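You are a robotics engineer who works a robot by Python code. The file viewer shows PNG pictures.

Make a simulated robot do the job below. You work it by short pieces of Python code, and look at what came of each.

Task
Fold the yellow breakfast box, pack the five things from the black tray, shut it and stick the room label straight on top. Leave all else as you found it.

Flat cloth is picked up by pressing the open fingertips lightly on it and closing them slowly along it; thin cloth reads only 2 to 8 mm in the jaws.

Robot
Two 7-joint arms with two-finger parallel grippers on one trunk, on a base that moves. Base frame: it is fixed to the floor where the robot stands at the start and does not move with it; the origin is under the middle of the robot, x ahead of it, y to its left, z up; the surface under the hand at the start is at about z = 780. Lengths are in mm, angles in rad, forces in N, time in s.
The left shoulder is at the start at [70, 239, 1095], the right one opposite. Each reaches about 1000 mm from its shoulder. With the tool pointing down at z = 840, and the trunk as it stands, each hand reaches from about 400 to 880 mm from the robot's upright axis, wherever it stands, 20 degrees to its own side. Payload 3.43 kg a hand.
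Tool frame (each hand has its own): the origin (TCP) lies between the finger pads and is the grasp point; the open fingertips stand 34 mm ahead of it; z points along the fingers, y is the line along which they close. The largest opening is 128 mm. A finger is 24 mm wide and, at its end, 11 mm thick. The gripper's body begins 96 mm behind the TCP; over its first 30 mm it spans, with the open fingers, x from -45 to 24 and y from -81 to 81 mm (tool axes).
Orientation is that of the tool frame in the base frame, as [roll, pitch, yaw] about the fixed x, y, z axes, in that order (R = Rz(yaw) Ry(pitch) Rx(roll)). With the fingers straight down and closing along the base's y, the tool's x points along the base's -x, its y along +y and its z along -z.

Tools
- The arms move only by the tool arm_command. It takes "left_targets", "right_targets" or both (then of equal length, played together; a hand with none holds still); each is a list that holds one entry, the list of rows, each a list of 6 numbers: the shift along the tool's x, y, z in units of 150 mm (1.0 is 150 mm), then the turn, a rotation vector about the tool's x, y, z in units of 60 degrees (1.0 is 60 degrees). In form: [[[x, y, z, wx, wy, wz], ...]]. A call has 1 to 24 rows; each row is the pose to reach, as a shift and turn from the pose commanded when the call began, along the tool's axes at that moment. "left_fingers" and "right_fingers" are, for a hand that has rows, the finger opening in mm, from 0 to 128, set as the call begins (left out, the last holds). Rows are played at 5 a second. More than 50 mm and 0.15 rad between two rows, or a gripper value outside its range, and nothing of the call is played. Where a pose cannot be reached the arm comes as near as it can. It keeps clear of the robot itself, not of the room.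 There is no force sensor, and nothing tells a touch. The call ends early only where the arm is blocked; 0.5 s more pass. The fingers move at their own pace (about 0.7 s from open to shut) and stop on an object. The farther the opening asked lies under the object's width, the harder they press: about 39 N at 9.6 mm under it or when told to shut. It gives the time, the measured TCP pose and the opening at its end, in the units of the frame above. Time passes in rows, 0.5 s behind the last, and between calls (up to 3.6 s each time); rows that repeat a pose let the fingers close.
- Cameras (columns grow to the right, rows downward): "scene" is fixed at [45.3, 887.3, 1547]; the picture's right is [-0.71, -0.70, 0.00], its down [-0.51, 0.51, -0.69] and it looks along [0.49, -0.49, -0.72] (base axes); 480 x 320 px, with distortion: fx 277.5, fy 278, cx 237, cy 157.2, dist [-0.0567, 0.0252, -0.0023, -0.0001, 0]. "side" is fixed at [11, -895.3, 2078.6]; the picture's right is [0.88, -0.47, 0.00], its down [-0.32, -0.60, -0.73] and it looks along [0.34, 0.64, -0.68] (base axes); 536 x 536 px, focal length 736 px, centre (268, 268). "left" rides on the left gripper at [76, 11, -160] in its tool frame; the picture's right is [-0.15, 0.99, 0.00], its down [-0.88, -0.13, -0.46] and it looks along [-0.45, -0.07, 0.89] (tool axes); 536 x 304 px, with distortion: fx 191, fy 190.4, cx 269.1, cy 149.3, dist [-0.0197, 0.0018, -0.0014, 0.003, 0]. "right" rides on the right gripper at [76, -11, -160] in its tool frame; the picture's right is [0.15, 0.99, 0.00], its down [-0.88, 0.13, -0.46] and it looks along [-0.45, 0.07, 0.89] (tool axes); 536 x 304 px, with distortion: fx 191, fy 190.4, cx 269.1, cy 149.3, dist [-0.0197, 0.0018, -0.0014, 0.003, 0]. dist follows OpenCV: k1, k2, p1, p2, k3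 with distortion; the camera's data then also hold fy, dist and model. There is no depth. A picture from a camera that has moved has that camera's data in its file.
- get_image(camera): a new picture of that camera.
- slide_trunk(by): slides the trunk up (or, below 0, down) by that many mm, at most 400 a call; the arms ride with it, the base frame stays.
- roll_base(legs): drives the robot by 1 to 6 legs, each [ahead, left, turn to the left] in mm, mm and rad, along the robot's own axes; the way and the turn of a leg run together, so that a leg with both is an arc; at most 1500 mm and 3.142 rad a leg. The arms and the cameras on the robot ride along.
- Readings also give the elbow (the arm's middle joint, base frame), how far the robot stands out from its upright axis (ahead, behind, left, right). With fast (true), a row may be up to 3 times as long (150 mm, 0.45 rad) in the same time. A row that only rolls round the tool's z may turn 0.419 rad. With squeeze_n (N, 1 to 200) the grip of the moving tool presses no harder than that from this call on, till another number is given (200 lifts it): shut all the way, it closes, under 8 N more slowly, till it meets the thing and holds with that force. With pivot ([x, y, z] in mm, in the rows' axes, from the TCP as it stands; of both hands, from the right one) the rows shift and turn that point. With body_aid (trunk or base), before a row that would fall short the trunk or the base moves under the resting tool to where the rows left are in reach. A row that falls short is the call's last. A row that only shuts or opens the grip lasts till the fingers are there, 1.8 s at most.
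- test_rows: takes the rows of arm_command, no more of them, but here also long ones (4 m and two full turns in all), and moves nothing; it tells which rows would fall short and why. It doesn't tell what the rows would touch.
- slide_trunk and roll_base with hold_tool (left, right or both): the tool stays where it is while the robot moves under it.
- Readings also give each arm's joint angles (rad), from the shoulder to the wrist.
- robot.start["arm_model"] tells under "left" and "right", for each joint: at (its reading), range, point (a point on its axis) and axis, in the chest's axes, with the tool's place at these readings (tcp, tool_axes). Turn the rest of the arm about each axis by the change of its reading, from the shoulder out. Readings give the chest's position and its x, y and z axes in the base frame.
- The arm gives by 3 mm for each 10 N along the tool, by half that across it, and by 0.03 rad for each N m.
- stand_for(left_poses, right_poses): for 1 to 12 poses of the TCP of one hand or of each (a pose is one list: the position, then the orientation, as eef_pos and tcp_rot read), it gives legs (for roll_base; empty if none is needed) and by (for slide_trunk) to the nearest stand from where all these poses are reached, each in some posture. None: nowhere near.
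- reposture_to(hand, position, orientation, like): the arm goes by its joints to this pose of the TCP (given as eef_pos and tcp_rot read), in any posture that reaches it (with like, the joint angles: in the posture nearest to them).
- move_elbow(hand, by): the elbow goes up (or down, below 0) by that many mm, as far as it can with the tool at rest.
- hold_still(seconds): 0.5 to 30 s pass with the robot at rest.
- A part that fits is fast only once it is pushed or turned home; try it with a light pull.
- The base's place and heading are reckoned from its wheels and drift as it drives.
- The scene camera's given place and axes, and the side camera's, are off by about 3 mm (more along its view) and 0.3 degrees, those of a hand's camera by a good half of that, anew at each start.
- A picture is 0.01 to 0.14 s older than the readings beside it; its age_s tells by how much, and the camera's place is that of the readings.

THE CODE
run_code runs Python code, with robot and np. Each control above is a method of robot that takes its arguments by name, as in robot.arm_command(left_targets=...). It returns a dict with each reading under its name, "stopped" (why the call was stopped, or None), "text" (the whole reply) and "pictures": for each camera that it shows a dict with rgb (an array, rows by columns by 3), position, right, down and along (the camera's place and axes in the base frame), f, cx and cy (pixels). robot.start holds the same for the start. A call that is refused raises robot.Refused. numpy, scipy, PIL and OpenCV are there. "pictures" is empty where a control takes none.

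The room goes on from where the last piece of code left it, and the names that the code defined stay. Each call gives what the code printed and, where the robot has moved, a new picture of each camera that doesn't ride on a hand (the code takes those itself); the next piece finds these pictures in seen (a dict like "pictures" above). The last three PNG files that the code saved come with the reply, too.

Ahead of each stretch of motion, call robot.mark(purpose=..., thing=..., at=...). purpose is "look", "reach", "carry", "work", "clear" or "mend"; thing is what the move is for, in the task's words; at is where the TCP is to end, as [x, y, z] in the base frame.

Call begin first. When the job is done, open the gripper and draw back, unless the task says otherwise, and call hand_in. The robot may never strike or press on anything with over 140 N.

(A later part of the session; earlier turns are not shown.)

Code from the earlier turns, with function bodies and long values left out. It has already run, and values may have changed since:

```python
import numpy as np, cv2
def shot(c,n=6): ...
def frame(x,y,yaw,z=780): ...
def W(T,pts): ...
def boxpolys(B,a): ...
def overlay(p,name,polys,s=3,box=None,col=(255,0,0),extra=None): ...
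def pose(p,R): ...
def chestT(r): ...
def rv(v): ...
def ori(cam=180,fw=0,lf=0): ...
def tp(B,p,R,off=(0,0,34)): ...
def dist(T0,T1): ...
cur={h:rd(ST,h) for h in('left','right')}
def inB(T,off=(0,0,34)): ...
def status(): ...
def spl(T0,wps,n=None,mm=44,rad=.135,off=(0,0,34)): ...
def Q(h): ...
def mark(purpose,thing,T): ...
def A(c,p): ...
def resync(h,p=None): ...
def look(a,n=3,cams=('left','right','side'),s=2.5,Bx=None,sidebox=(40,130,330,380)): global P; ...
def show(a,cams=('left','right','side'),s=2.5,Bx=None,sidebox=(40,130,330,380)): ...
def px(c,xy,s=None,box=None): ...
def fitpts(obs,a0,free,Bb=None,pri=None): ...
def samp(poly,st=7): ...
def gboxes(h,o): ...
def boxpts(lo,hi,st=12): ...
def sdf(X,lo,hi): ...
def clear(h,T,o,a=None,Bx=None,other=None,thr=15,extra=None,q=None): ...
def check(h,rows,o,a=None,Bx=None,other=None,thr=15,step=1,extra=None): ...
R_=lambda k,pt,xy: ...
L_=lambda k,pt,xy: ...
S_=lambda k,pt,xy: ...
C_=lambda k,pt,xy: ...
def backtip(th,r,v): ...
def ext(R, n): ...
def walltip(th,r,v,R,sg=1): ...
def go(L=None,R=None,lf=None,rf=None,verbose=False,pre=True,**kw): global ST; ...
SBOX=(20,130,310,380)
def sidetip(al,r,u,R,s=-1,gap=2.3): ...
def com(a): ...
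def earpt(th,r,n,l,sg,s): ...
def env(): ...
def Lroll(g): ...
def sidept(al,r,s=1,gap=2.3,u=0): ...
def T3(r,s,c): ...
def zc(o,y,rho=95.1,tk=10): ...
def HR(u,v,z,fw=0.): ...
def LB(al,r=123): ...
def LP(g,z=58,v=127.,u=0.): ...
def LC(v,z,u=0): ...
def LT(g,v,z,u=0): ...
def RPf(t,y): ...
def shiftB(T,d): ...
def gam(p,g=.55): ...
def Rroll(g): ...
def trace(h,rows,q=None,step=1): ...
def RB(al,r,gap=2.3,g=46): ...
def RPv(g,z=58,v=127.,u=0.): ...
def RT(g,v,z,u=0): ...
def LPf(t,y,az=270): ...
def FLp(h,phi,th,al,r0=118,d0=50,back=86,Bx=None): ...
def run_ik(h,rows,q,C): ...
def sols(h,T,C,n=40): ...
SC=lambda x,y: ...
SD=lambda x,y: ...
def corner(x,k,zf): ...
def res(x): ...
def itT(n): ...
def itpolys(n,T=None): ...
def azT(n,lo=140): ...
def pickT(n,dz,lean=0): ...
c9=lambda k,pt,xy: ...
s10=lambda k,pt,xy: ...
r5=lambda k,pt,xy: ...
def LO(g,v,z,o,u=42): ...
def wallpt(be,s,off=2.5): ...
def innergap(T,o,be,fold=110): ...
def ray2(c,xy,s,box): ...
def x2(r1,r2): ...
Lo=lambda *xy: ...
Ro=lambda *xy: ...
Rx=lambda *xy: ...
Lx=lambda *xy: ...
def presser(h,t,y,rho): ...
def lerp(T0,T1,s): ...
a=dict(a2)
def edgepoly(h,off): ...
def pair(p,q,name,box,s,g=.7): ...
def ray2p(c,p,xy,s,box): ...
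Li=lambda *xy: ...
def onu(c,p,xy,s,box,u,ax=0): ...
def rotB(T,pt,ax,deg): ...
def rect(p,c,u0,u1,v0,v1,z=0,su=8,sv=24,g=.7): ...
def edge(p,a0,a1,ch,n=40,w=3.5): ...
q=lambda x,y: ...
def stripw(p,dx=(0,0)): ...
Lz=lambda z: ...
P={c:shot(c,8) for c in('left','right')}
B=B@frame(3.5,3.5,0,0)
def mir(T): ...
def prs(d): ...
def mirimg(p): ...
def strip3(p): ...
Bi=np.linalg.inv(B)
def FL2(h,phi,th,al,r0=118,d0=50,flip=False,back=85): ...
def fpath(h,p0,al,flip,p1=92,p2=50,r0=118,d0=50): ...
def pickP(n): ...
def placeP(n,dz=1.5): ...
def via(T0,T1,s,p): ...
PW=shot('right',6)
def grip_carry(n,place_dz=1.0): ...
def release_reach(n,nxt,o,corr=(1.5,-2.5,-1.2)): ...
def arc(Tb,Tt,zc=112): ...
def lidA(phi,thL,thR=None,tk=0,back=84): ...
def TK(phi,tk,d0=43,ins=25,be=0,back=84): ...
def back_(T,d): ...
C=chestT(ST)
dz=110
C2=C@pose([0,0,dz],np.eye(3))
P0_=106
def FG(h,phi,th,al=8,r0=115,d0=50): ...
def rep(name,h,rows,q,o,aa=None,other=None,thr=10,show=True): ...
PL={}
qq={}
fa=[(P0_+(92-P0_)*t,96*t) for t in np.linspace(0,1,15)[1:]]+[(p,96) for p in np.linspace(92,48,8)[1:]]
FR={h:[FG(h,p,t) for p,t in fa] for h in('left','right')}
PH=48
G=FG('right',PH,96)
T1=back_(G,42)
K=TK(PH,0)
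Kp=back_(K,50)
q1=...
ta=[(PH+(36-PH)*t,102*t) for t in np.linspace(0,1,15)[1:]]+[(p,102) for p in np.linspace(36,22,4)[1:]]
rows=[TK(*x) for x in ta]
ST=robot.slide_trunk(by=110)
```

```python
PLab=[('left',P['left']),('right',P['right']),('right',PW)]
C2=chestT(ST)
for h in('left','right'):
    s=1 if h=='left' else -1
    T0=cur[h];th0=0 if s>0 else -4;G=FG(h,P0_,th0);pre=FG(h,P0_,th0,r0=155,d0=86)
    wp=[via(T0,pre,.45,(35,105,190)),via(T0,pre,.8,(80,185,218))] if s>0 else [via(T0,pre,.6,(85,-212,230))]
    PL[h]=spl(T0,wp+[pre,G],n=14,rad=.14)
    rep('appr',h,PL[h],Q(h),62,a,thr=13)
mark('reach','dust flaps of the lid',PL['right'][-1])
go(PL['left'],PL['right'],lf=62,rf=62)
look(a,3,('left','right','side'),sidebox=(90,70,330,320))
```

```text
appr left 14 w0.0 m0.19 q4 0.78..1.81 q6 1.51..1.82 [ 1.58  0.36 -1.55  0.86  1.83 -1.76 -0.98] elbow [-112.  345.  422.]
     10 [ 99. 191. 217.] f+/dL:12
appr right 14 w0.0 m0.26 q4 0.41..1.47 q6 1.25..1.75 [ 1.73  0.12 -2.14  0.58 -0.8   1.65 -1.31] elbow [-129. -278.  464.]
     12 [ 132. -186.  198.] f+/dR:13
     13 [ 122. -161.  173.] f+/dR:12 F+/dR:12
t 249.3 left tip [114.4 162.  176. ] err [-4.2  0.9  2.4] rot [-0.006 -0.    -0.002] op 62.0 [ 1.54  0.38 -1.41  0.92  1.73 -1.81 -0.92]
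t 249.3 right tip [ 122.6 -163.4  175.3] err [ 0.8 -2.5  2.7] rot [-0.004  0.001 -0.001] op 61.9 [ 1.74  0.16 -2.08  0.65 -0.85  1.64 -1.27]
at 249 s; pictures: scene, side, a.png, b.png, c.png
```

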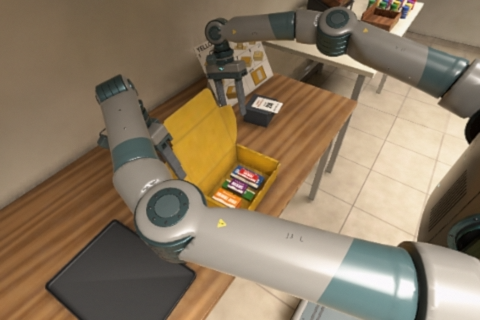

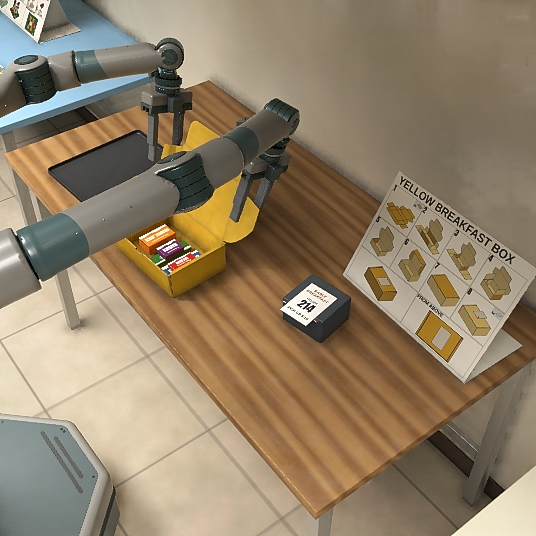

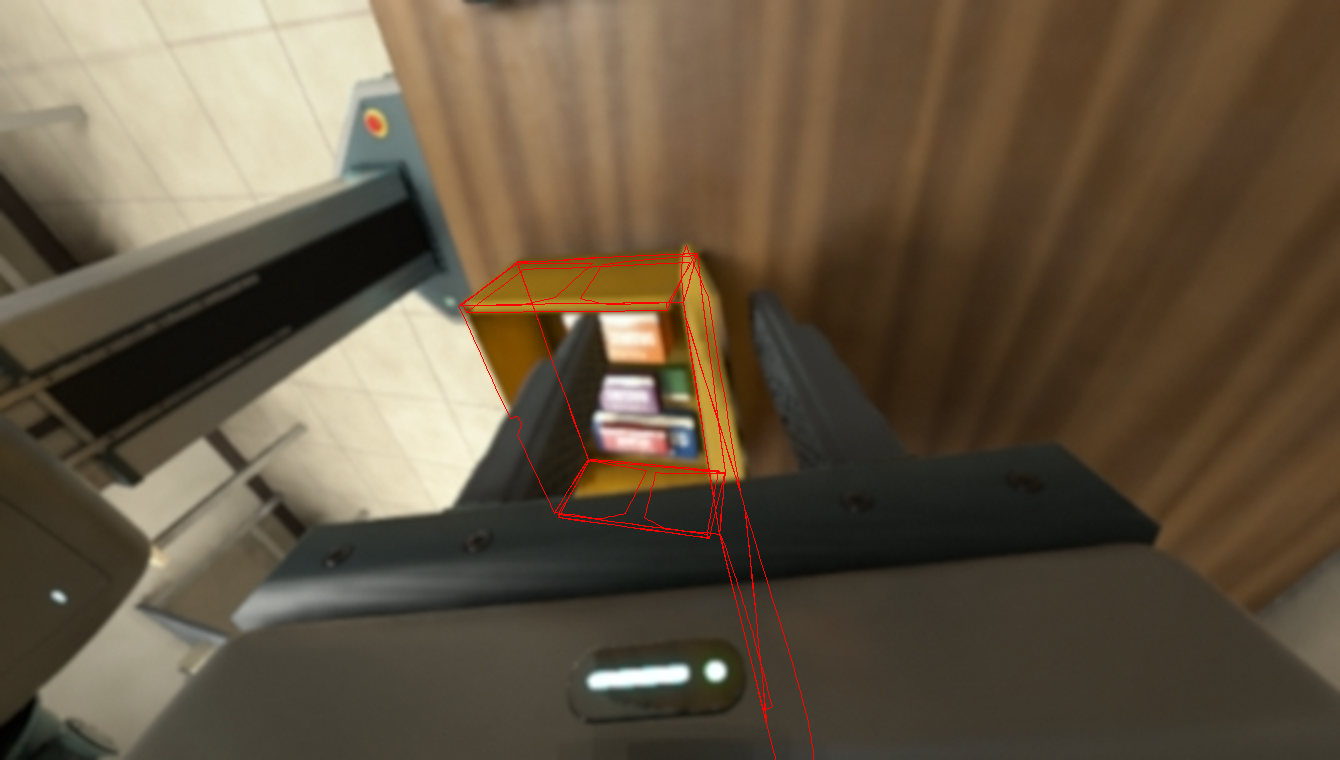

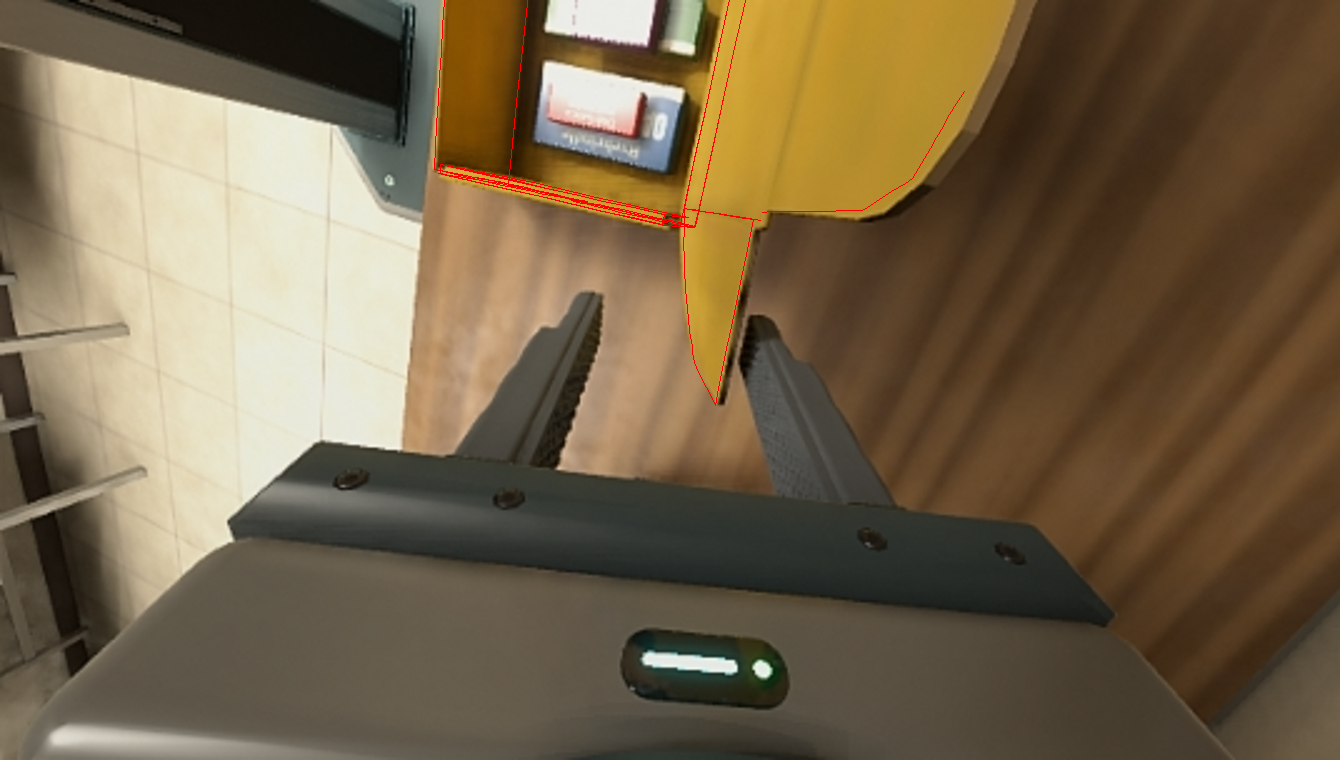

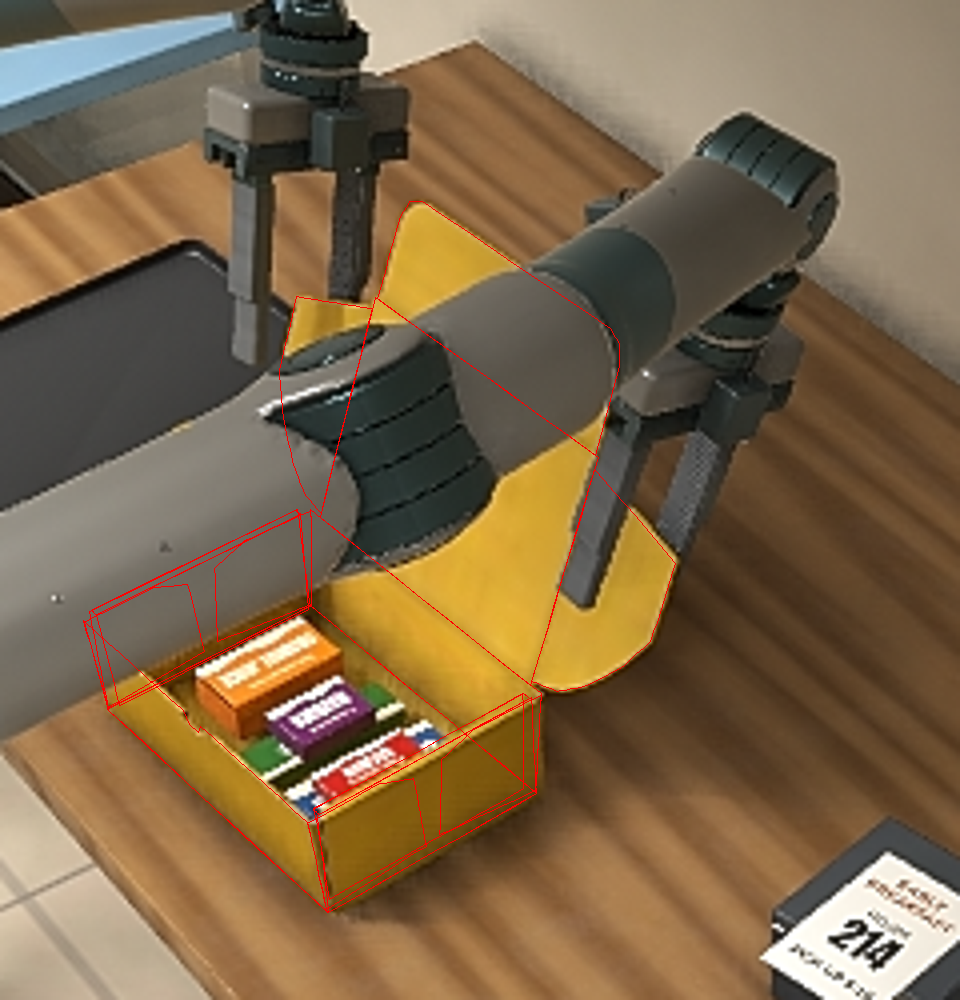

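```python
GL=shiftB(FG('left',P0_,0),(2.5,0,0));GR=shiftB(FG('right',P0_,-3),(0,1,0))
go([GL]*3,[GR]*3,lf=0,rf=0,squeeze_n=200)
aa=lidA(106,0,-3)
look(aa,3,('left','right','side'),sidebox=(90,70,330,320))
```

```text
t 250.3 left tip [119.7 162.  176.2] err [-1.4  0.9  2.6] rot [-0.004  0.003 -0.004] op 1.8 [ 1.54  0.36 -1.41  0.89  1.73 -1.82 -0.94]
t 250.3 right tip [ 120.  -163.6  175.2] err [-1.1 -3.6  2.3] rot [0.002 0.005 0.001] op 1.7 [ 1.74  0.17 -2.08  0.66 -0.85  1.63 -1.25]
at 250 s; pictures: scene, side, a.png, b.png, c.png
```

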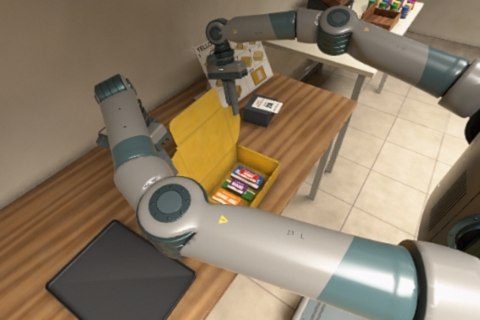

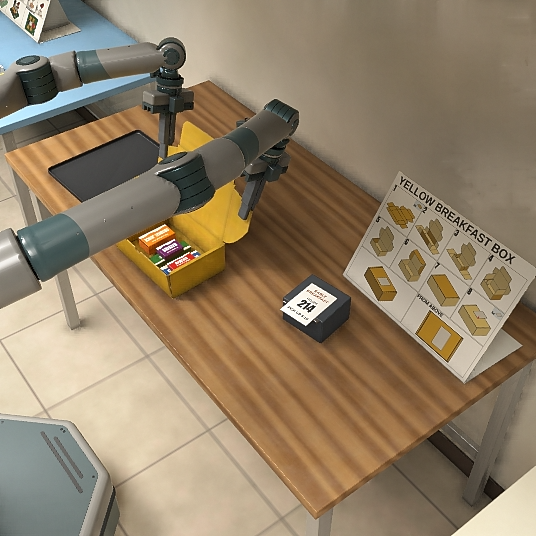

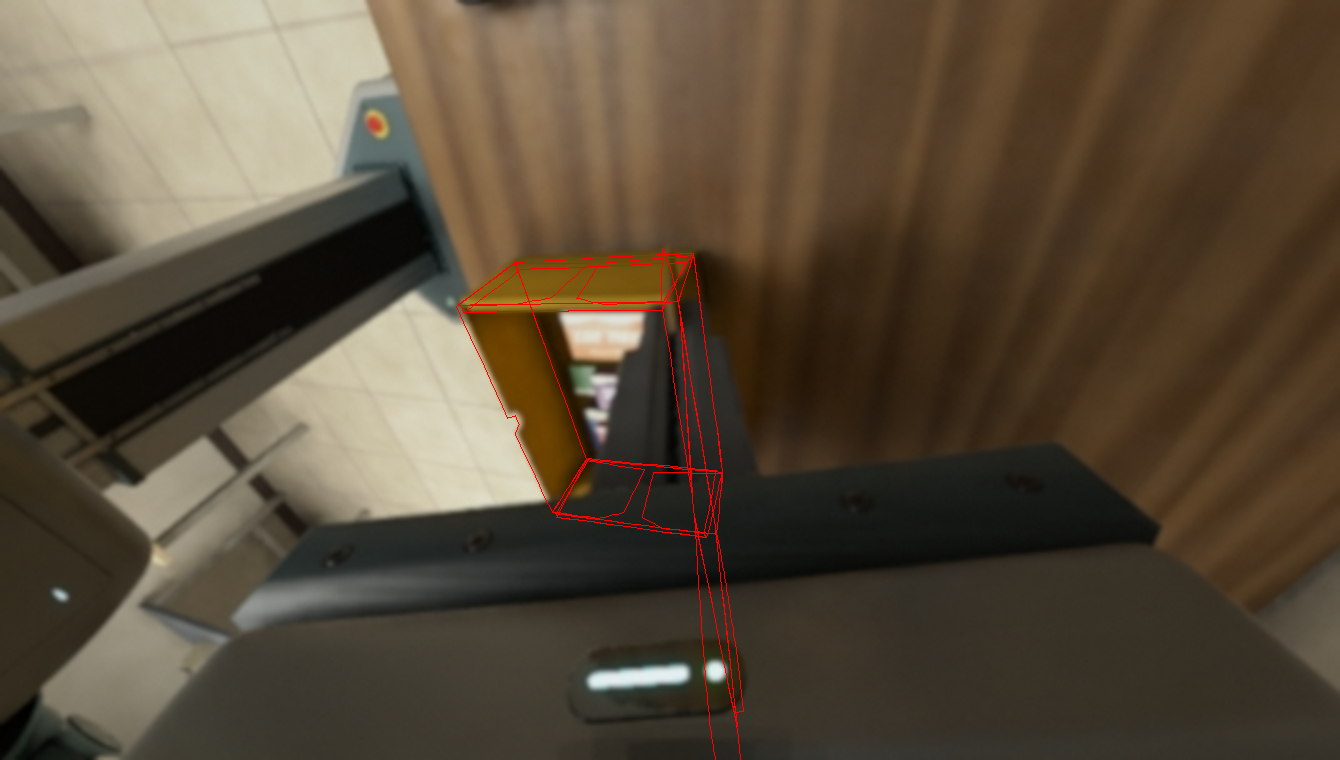

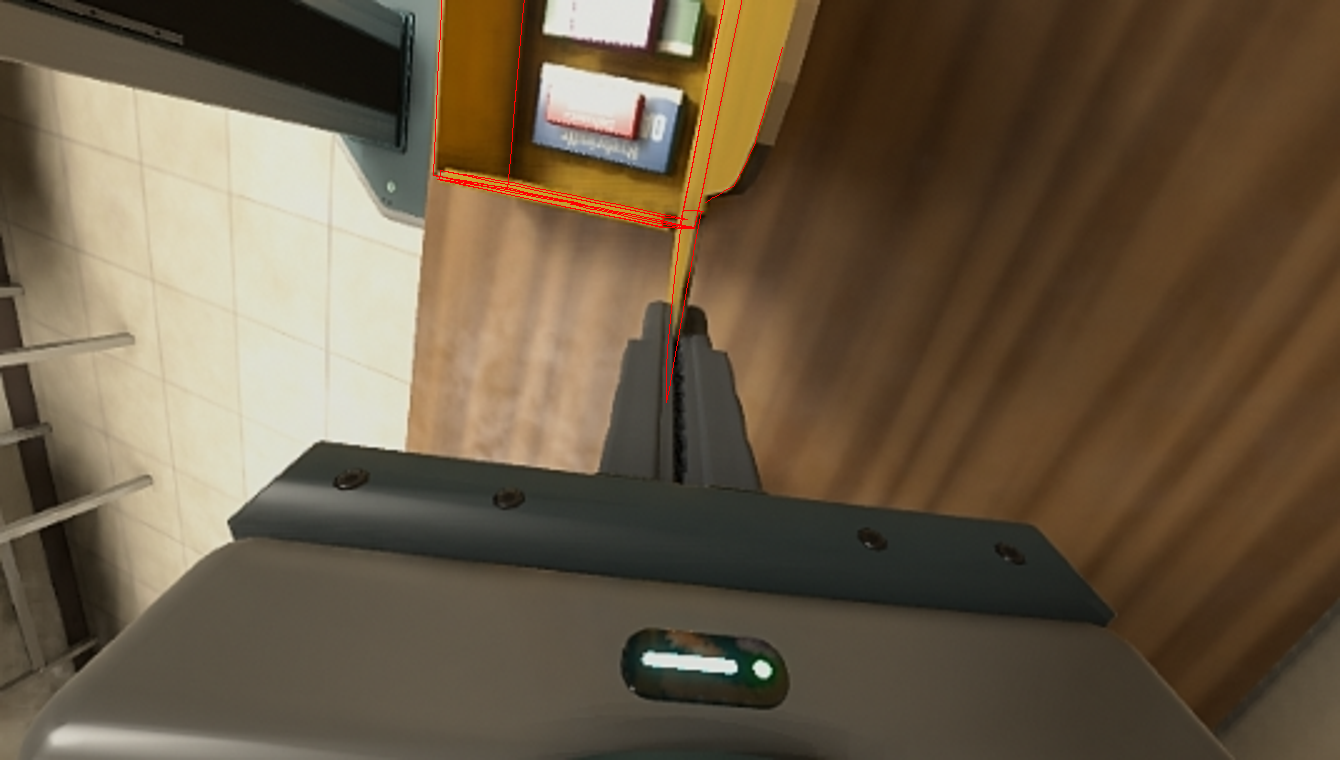

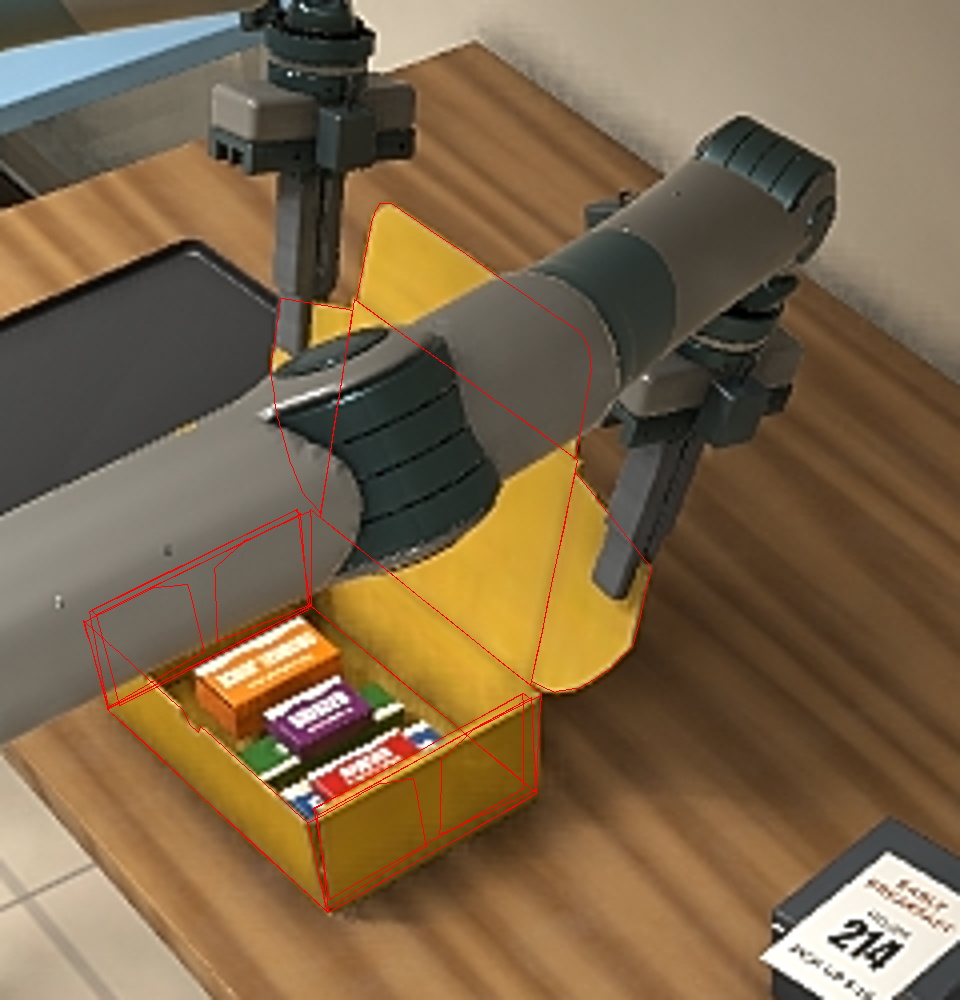

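```python
GP={'left':dict(r0=115.5,d0=50.5),'right':dict(r0=115.5,d0=52)}
ts=np.r_[.035,np.linspace(.1,.96,13),1]
fa=[(P0_+(90-P0_)*t,96*t) for t in ts]
Lr=[shiftB(FG('left',p,t,**GP['left']),(2.5*(1-t/96),0,0)) for p,t in fa]
Rr=[shiftB(FG('right',p,t-3*(1-t/96),**GP['right']),(0,3*(1-t/96)+1,0)) for p,t in fa]
mark('work','dust flaps of the lid',Rr[-1])
go(Lr,Rr)
aa=lidA(90,96)
look(aa,3,('left','right','side'),sidebox=(90,70,330,320))
```

```text
t 253.9 left tip [ 39.4 111.2 179.9] err [-3.   1.5  1.6] rot [ 0.003 -0.004 -0.007] op 1.8 [ 1.58  0.52 -1.5   1.75  1.45 -1.62  1.36]
t 253.9 right tip [  40.  -107.9  180.4] err [-0.8  0.7  2.2] rot [ 0.001 -0.003  0.005] op 1.6 [ 2.06  0.31 -2.23  1.67 -1.25  1.03  1.21]
at 254 s; pictures: scene, side, a.png, b.png, c.png
```

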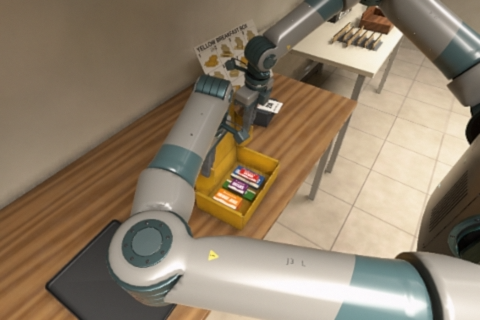

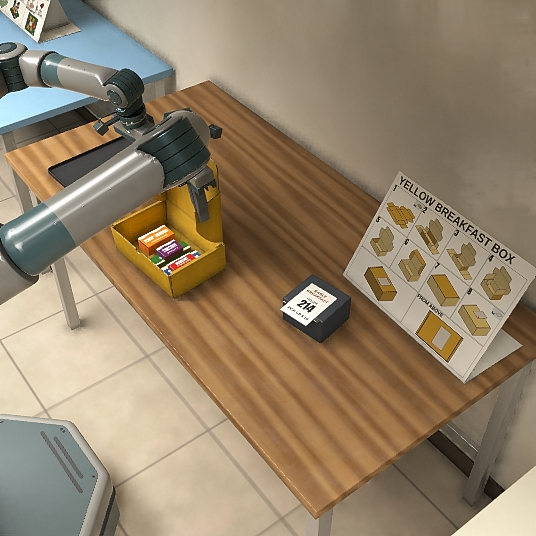

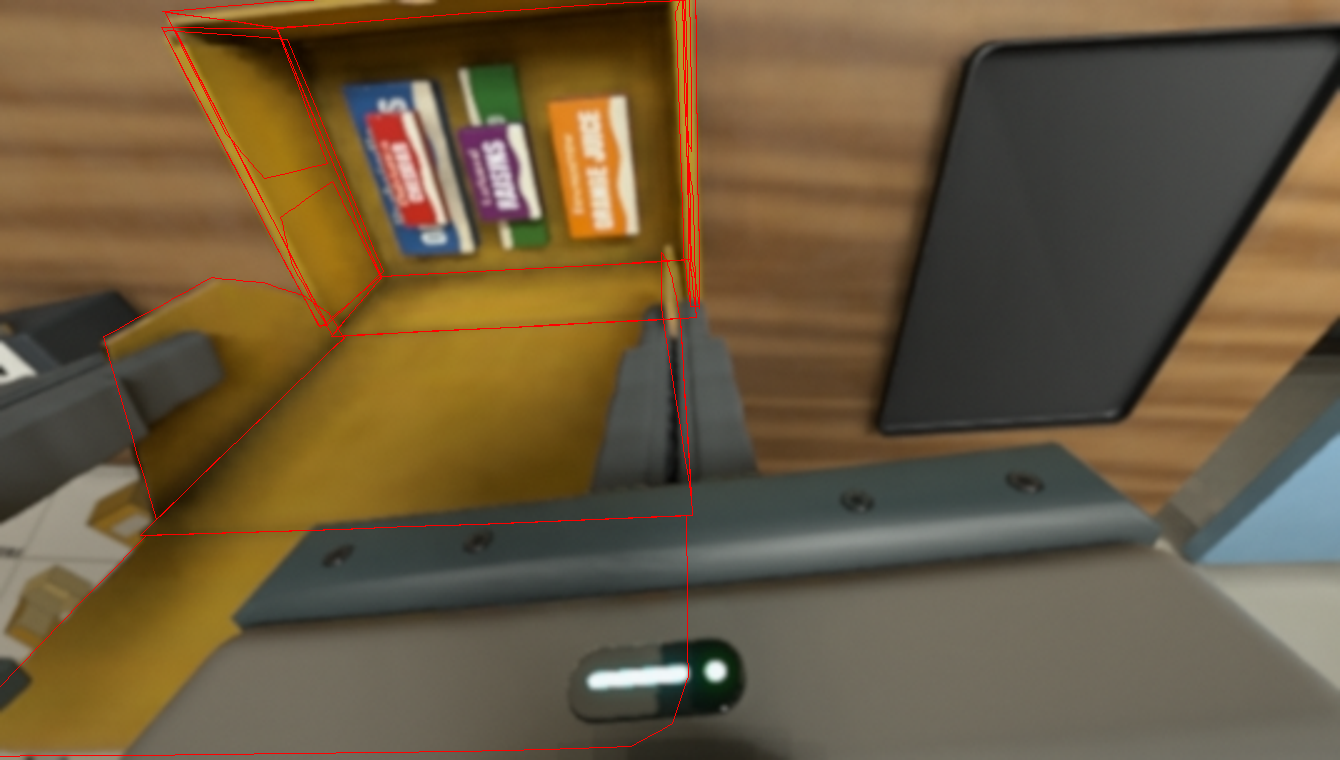

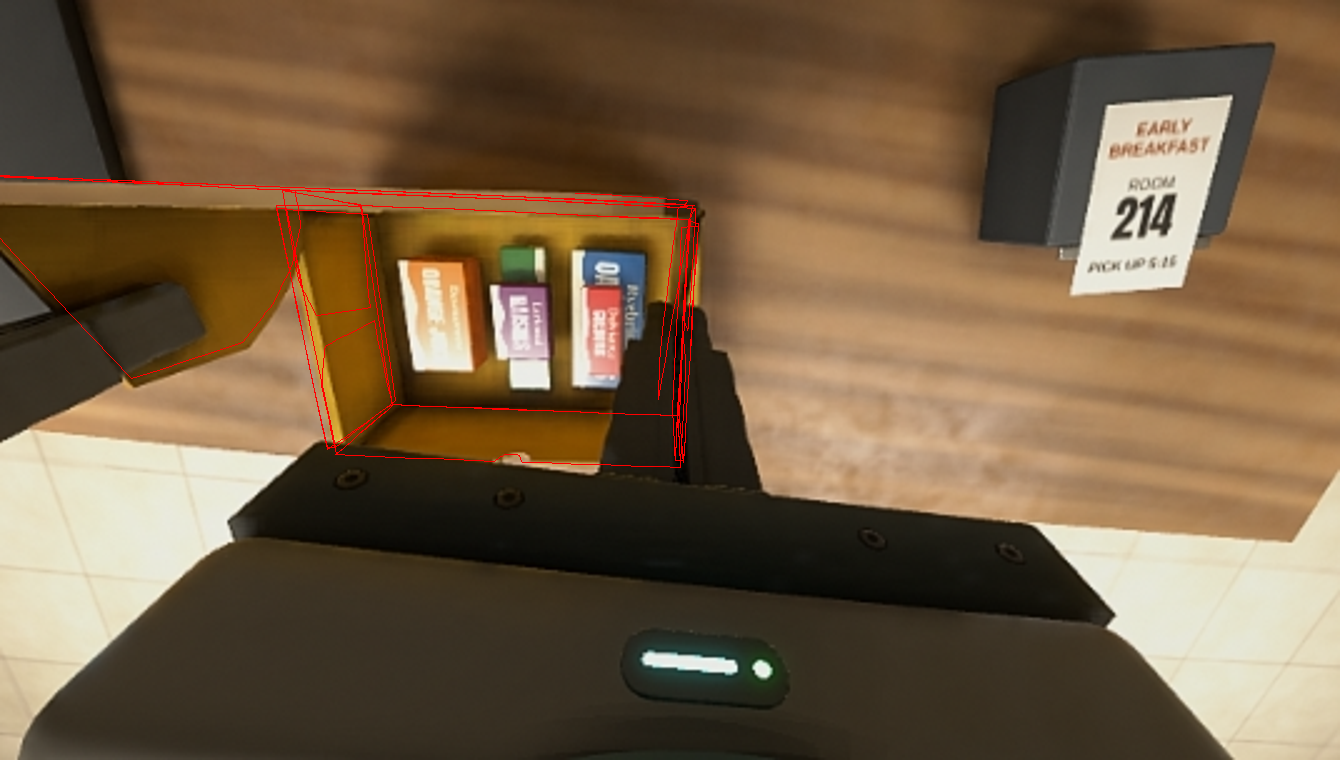

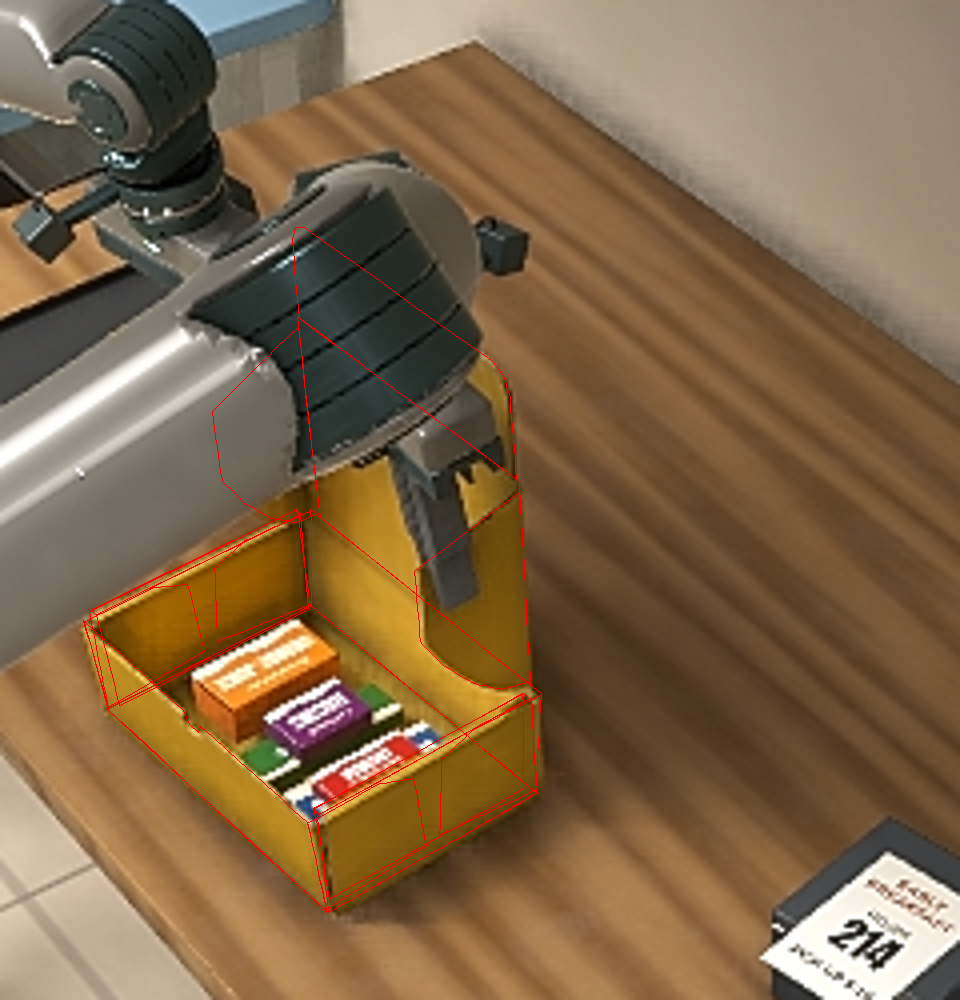

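```python
PLab.append(('right',P['right']))
ph=np.r_[87,np.linspace(82,52,6),48]
Lr=[FG('left',p,96,**GP['left']) for p in ph]
Rr=[shiftB(FG('right',p,96,**GP['right']),(0,0.5,0)) for p in ph]
mark('work','lid of the box',Rr[-1])
go(Lr,Rr)
aa=lidA(48,96)
look(aa,3,('left','right','side'),sidebox=(70,110,310,340))
```

```text
t 256.0 left tip [-14.5 110.  123.3] err [-3.2  0.3  2.5] rot [ 0.007 -0.006 -0.005] op 1.8 [ 1.4   0.56 -1.79  2.38  0.42 -1.77  1.96]
t 256.0 right tip [ -14.7 -108.9  121.9] err [-2.2  0.1  2.2] rot [-0.001 -0.001  0.01 ] op 1.6 [ 1.78  0.38 -2.23  2.34 -2.66  1.47  2.3 ]
at 256 s; pictures: scene, side, a.png, b.png, c.png
```

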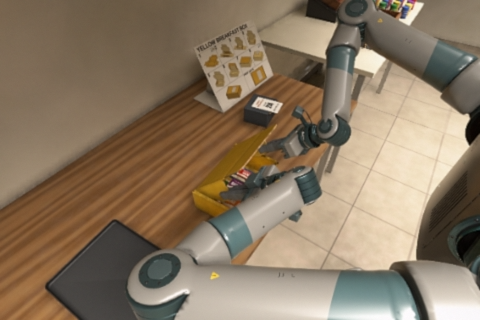

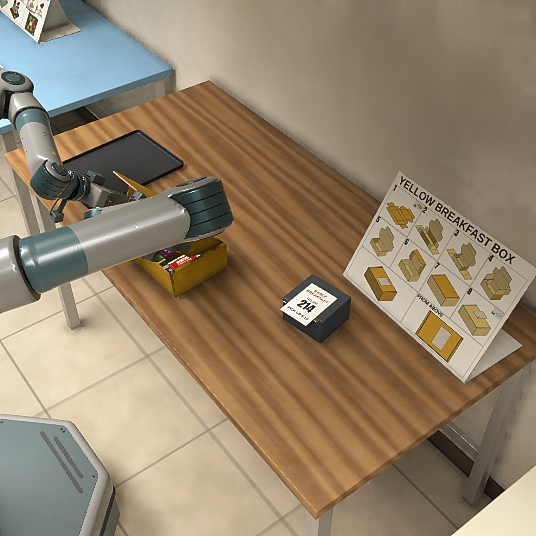

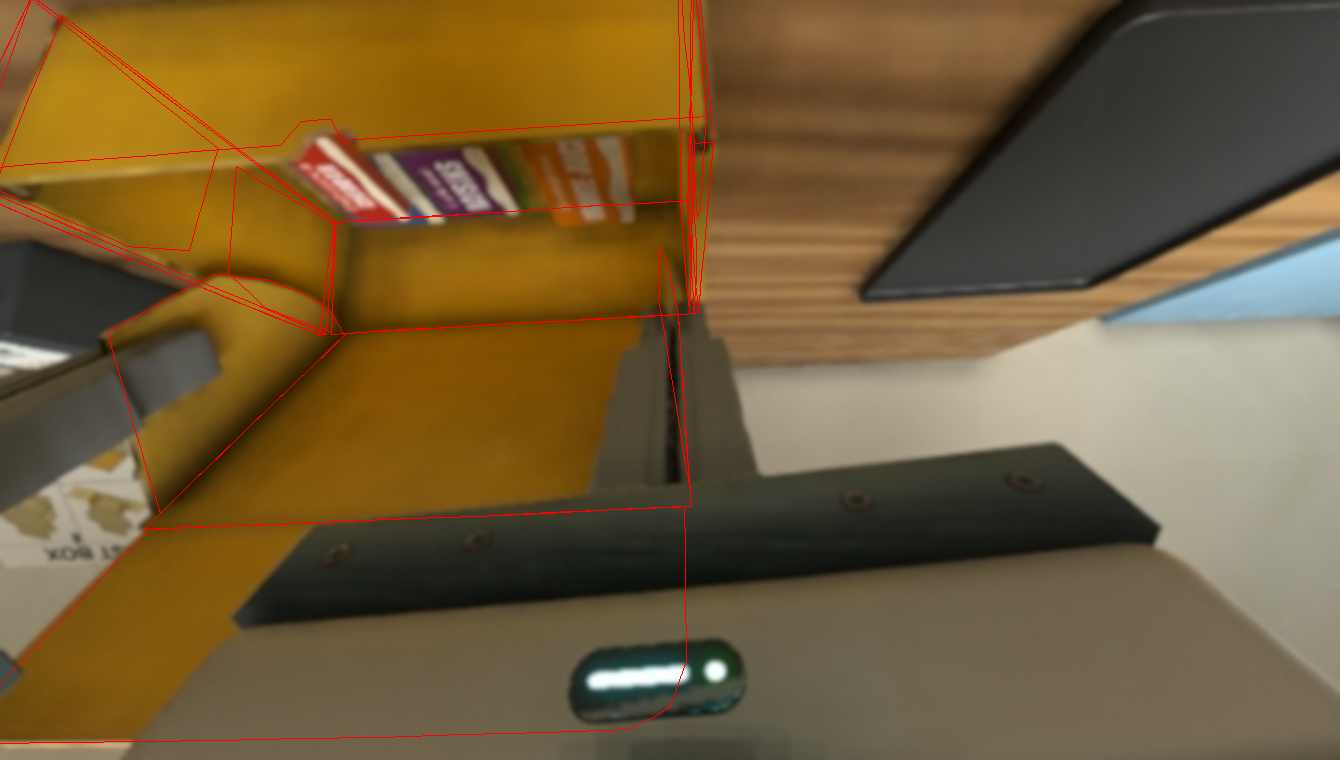

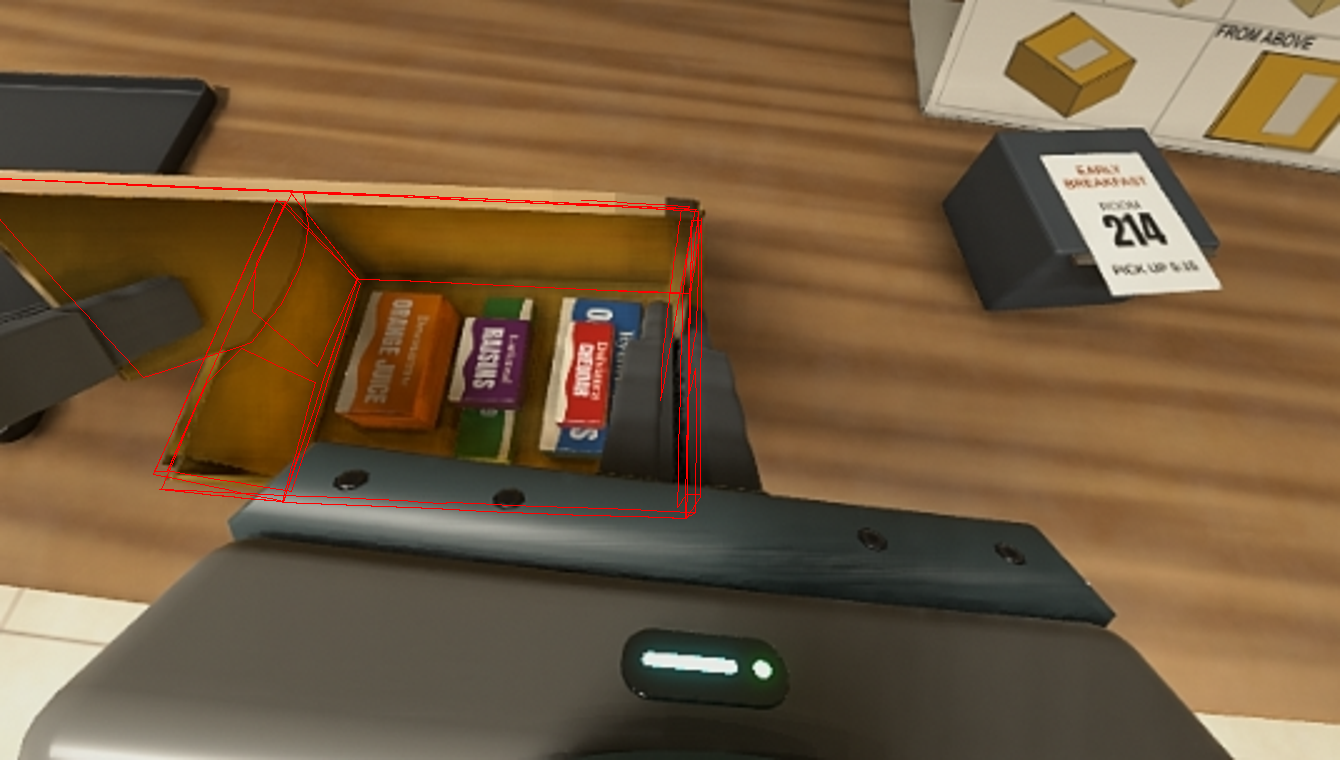

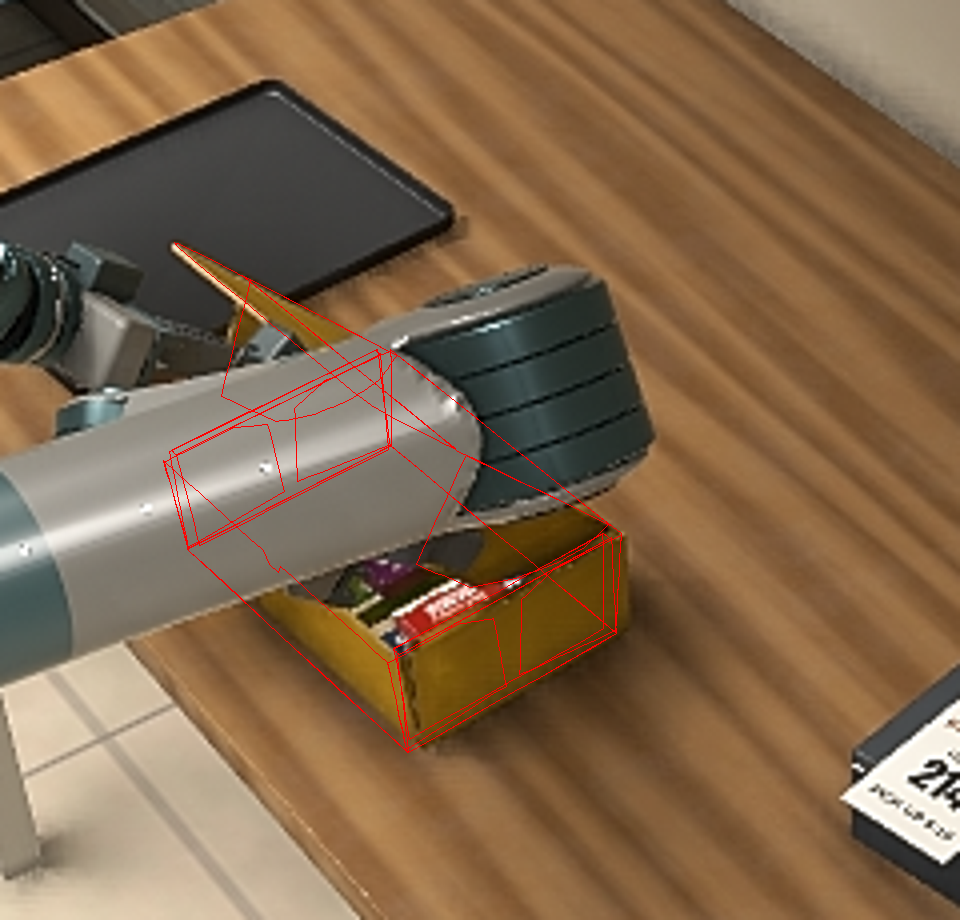

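```python
PLab.append(('right',P['right']))
P={c:shot(c,6) for c in('left','right','side','scene')}
Bx=B@frame(6.5,-1,0,0);aa=lidA(48,96,back=89.5)
pl=boxpolys(Bx,aa)
overlay(A('left',gam(P['left'],.7)),'a.png',pl,5,(0,0,300,220))
overlay(A('right',gam(P['right'],.6)),'b.png',pl,5,(0,50,300,220))
overlay(A('side',gam(P['side'],.6)),'c.png',pl,11,(125,215,240,305))
```

```text
at 256 s; pictures: a.png, b.png, c.png
```

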